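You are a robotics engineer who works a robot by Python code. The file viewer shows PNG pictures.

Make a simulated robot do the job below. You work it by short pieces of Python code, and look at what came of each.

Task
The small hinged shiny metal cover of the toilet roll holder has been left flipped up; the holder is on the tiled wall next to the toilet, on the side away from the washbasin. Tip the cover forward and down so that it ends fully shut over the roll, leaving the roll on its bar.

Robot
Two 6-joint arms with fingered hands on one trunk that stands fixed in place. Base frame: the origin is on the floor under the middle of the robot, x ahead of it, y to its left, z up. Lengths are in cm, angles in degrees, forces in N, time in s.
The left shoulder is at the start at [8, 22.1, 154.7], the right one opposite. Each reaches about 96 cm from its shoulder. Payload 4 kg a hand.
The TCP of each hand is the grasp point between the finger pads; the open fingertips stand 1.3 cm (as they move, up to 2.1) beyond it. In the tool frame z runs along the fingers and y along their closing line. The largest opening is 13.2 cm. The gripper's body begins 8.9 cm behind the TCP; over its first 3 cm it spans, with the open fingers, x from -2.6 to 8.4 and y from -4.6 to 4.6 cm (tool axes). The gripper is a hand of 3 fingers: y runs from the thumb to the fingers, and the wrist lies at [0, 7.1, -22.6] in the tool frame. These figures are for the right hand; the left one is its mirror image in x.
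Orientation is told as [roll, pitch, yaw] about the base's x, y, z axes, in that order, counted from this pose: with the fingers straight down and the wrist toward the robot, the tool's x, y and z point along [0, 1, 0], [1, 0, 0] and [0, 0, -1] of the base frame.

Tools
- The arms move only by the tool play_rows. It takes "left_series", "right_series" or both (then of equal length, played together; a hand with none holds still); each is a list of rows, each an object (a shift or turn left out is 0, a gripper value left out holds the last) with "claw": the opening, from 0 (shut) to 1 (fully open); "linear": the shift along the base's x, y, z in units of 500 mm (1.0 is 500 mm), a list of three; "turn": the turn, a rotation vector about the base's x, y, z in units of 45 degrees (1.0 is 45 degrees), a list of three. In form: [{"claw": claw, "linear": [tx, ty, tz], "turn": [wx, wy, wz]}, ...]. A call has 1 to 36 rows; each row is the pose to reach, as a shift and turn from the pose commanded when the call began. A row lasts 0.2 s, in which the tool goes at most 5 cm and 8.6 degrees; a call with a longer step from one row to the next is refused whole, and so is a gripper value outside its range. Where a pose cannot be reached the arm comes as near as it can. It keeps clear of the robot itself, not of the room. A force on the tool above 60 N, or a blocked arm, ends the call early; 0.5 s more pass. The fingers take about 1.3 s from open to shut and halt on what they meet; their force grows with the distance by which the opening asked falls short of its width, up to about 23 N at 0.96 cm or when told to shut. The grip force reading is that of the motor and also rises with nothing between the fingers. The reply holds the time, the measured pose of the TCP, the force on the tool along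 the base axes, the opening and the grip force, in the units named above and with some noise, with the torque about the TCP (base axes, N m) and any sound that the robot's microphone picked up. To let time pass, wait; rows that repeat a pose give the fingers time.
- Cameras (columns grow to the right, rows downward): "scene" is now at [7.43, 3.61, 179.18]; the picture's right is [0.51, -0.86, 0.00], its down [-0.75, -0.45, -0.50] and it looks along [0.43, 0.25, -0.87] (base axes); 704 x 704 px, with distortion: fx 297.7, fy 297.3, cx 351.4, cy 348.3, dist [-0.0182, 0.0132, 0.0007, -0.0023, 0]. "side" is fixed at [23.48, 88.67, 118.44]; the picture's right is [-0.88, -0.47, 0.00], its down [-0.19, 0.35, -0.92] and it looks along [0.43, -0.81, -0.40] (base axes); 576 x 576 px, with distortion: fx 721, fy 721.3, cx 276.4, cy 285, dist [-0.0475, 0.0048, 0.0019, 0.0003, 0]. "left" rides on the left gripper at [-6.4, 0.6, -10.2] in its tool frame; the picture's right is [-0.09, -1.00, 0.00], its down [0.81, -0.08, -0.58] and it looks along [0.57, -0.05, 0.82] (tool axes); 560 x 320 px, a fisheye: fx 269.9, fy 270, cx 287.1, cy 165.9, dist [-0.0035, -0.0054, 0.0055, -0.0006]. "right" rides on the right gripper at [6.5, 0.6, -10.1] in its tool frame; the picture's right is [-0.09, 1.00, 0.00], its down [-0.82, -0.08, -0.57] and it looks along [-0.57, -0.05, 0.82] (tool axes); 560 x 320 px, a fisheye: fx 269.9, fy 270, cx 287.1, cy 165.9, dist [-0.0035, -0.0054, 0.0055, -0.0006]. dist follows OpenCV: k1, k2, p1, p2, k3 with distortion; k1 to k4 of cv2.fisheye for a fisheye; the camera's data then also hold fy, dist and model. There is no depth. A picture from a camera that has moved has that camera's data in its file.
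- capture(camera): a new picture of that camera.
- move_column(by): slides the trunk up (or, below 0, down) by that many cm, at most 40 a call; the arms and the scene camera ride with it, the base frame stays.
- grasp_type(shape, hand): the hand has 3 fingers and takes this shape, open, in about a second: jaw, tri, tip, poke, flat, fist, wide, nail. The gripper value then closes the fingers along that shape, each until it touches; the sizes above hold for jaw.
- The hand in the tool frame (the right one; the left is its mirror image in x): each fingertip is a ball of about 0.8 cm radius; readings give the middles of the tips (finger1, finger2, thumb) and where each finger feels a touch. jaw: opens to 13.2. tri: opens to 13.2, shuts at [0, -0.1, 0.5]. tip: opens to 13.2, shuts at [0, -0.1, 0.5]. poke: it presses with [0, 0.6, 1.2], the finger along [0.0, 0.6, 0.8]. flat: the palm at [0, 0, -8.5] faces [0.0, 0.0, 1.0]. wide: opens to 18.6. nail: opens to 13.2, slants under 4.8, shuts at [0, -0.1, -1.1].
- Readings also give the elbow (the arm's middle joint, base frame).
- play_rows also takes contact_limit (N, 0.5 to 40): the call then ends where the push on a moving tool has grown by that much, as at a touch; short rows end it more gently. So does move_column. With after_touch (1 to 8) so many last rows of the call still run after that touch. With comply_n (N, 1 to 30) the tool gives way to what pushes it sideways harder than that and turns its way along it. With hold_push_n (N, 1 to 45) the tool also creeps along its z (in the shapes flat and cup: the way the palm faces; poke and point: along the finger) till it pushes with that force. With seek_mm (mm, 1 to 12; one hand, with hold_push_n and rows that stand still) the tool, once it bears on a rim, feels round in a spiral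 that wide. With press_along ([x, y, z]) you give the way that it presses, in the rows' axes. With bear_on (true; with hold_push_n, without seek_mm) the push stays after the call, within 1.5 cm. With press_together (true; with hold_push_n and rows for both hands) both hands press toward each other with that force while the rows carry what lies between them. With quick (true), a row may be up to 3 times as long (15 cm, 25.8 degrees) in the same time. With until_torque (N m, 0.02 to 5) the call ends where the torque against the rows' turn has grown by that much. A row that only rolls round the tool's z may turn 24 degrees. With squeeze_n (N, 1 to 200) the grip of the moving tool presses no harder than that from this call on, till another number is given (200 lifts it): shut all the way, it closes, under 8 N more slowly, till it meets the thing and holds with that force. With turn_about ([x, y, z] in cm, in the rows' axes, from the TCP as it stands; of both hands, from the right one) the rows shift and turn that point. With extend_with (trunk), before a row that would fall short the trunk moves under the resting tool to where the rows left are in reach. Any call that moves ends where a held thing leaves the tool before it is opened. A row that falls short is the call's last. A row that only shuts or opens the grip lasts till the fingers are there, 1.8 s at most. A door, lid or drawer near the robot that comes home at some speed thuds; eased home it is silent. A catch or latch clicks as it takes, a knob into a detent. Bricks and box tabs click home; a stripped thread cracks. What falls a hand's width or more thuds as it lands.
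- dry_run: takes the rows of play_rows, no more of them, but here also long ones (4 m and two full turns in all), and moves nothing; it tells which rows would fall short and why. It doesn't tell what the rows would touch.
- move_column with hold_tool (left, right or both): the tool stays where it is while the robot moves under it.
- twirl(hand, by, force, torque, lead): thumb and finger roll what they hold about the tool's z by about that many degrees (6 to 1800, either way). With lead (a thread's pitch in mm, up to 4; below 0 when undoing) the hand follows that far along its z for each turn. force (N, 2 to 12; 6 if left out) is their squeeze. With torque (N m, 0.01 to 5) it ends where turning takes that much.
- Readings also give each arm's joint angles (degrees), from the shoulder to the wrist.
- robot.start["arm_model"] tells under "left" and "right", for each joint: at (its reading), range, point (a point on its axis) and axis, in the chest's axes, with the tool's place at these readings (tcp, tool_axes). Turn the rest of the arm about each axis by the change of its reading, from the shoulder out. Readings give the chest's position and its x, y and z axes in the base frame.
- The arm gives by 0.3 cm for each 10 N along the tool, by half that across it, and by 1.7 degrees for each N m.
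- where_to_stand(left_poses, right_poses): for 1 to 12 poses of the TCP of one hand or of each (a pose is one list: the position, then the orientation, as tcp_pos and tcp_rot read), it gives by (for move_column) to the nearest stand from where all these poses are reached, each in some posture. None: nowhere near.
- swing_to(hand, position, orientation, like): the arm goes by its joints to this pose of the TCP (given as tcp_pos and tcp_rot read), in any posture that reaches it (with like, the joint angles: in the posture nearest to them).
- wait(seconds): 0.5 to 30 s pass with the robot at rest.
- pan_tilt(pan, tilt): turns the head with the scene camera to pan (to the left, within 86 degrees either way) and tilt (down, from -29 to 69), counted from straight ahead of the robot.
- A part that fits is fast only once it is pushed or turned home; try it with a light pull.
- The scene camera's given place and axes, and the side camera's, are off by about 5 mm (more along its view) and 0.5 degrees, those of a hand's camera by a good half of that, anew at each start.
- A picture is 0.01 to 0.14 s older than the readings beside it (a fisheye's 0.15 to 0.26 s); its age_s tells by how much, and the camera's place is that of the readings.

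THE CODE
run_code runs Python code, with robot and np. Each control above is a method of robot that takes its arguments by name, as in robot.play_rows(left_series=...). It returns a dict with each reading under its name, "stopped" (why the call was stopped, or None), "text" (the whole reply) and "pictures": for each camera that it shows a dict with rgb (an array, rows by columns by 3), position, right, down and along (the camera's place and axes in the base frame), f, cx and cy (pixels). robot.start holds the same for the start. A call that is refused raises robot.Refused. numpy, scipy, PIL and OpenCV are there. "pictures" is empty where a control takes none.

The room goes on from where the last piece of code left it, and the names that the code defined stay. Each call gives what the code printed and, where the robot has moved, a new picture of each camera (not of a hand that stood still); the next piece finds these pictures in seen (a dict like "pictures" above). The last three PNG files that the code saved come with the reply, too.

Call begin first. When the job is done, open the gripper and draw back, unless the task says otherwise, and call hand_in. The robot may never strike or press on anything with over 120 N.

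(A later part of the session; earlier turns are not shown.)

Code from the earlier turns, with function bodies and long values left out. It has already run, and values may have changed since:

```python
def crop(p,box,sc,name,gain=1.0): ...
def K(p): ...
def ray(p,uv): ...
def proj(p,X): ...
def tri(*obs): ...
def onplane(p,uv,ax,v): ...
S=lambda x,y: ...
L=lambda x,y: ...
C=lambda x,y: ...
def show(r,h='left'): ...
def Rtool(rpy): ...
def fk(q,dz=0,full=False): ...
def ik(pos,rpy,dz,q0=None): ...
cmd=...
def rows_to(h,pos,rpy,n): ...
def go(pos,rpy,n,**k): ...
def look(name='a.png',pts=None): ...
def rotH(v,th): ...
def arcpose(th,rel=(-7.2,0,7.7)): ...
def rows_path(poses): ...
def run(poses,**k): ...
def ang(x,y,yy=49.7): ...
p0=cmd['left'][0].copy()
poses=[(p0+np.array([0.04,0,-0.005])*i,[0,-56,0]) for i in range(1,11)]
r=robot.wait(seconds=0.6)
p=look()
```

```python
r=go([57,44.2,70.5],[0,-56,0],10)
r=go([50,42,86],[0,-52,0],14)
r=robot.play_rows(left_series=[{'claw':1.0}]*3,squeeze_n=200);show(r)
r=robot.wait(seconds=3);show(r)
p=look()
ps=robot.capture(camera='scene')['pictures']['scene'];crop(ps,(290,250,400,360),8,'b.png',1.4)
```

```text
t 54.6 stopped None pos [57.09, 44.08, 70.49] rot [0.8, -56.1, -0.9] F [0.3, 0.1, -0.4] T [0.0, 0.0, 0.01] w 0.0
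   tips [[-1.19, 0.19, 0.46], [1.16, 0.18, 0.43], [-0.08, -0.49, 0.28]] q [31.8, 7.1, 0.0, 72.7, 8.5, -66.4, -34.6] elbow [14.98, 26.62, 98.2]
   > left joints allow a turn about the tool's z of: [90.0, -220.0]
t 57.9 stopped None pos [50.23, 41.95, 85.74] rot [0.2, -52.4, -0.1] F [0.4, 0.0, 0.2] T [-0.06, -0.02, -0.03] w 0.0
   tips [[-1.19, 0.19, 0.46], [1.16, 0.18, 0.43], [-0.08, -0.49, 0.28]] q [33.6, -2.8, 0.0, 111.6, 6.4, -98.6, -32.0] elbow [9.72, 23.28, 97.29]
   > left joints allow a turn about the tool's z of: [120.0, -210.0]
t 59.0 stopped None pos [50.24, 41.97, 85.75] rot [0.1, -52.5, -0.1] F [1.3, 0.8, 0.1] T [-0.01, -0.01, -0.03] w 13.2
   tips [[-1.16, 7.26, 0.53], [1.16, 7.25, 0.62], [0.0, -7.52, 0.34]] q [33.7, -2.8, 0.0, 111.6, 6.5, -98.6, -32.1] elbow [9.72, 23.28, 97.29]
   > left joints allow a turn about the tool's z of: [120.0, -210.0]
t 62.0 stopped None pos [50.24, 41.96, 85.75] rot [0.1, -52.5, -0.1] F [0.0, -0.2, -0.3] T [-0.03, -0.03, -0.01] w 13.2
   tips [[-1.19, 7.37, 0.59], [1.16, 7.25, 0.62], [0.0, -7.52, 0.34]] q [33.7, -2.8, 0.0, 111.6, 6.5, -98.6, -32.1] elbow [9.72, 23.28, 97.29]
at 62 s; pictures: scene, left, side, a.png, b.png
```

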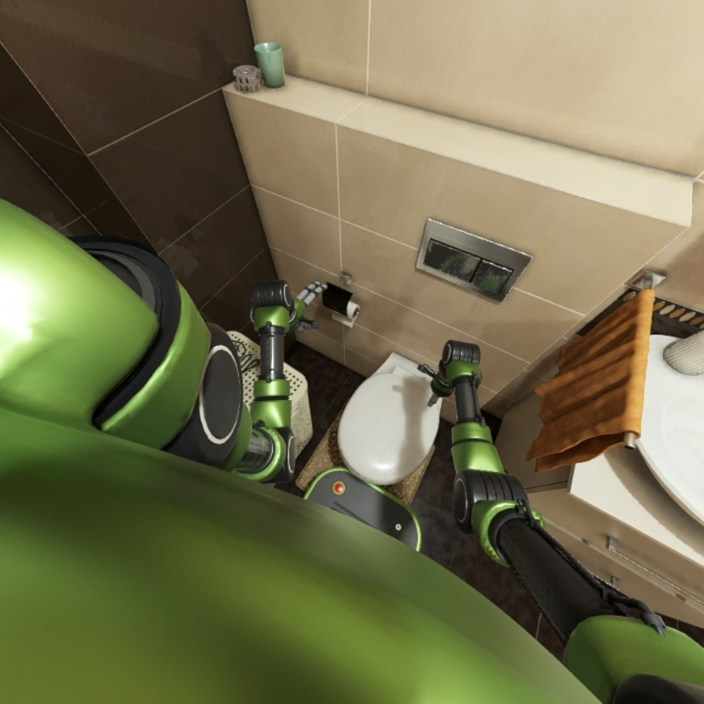

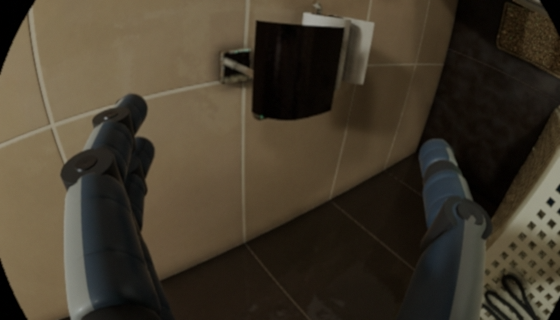

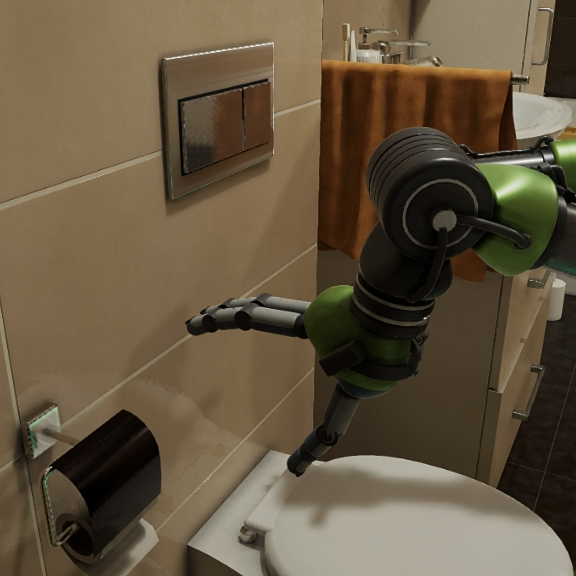

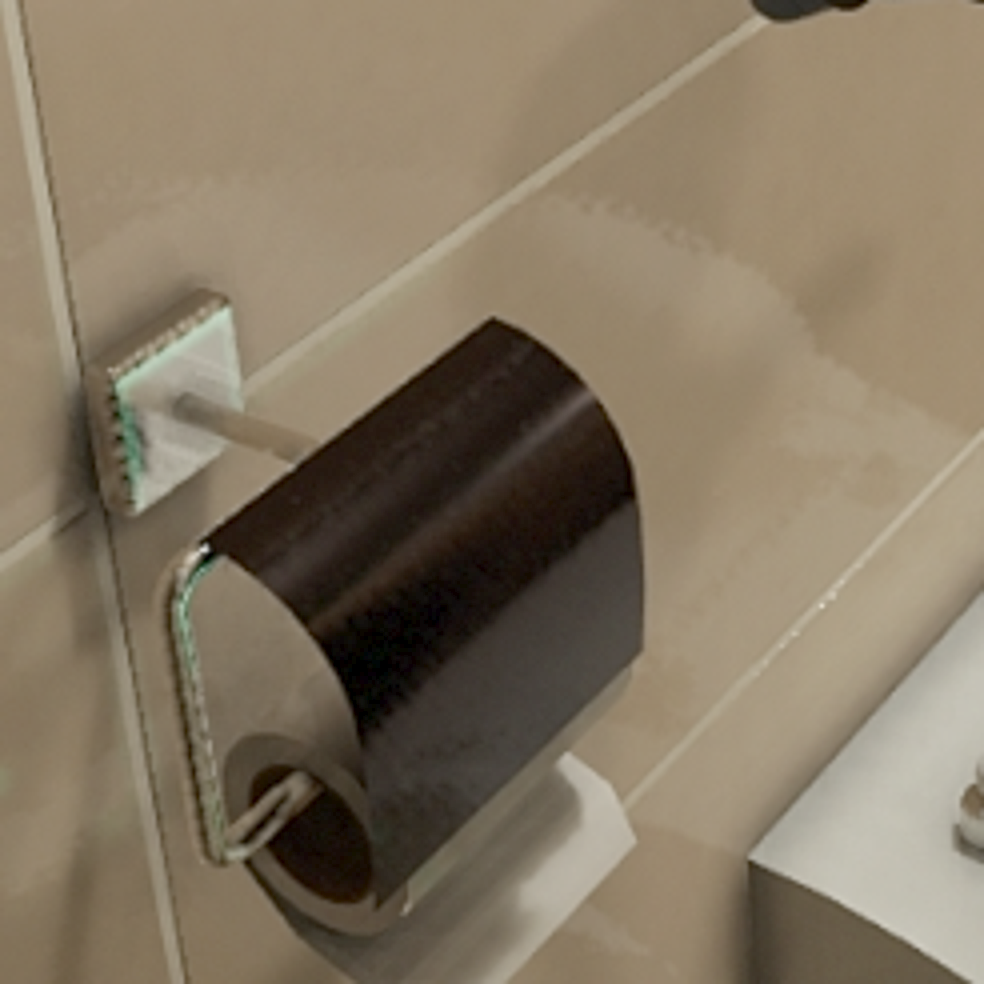

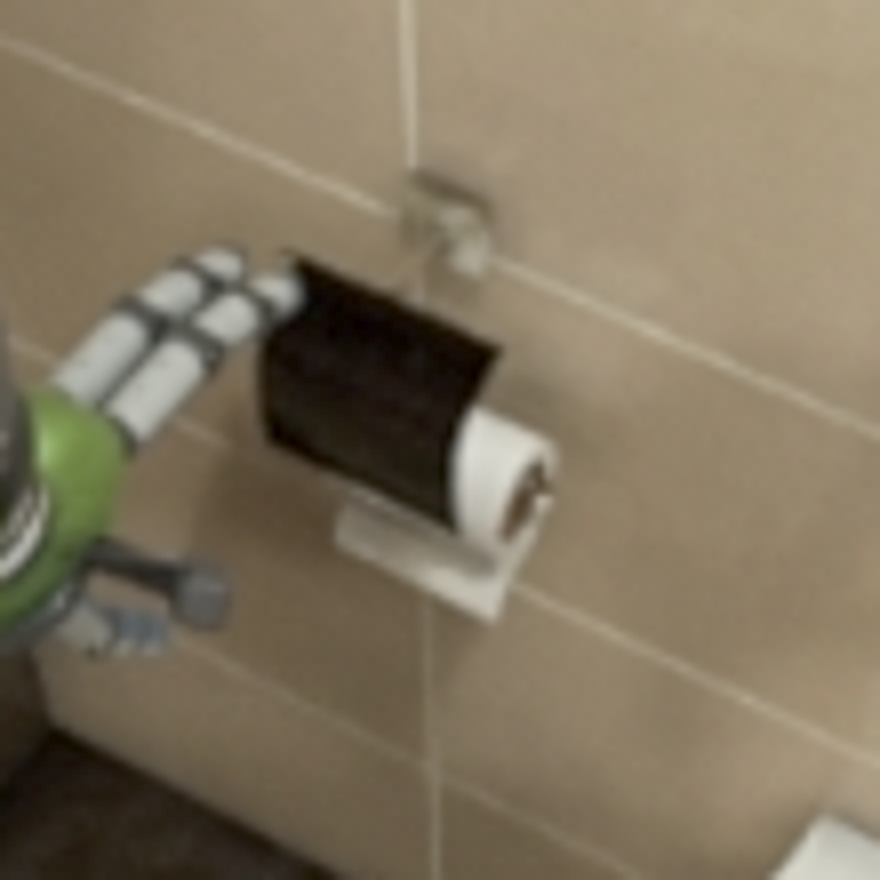

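Request:
hand_in()

```text
Handed in.
```

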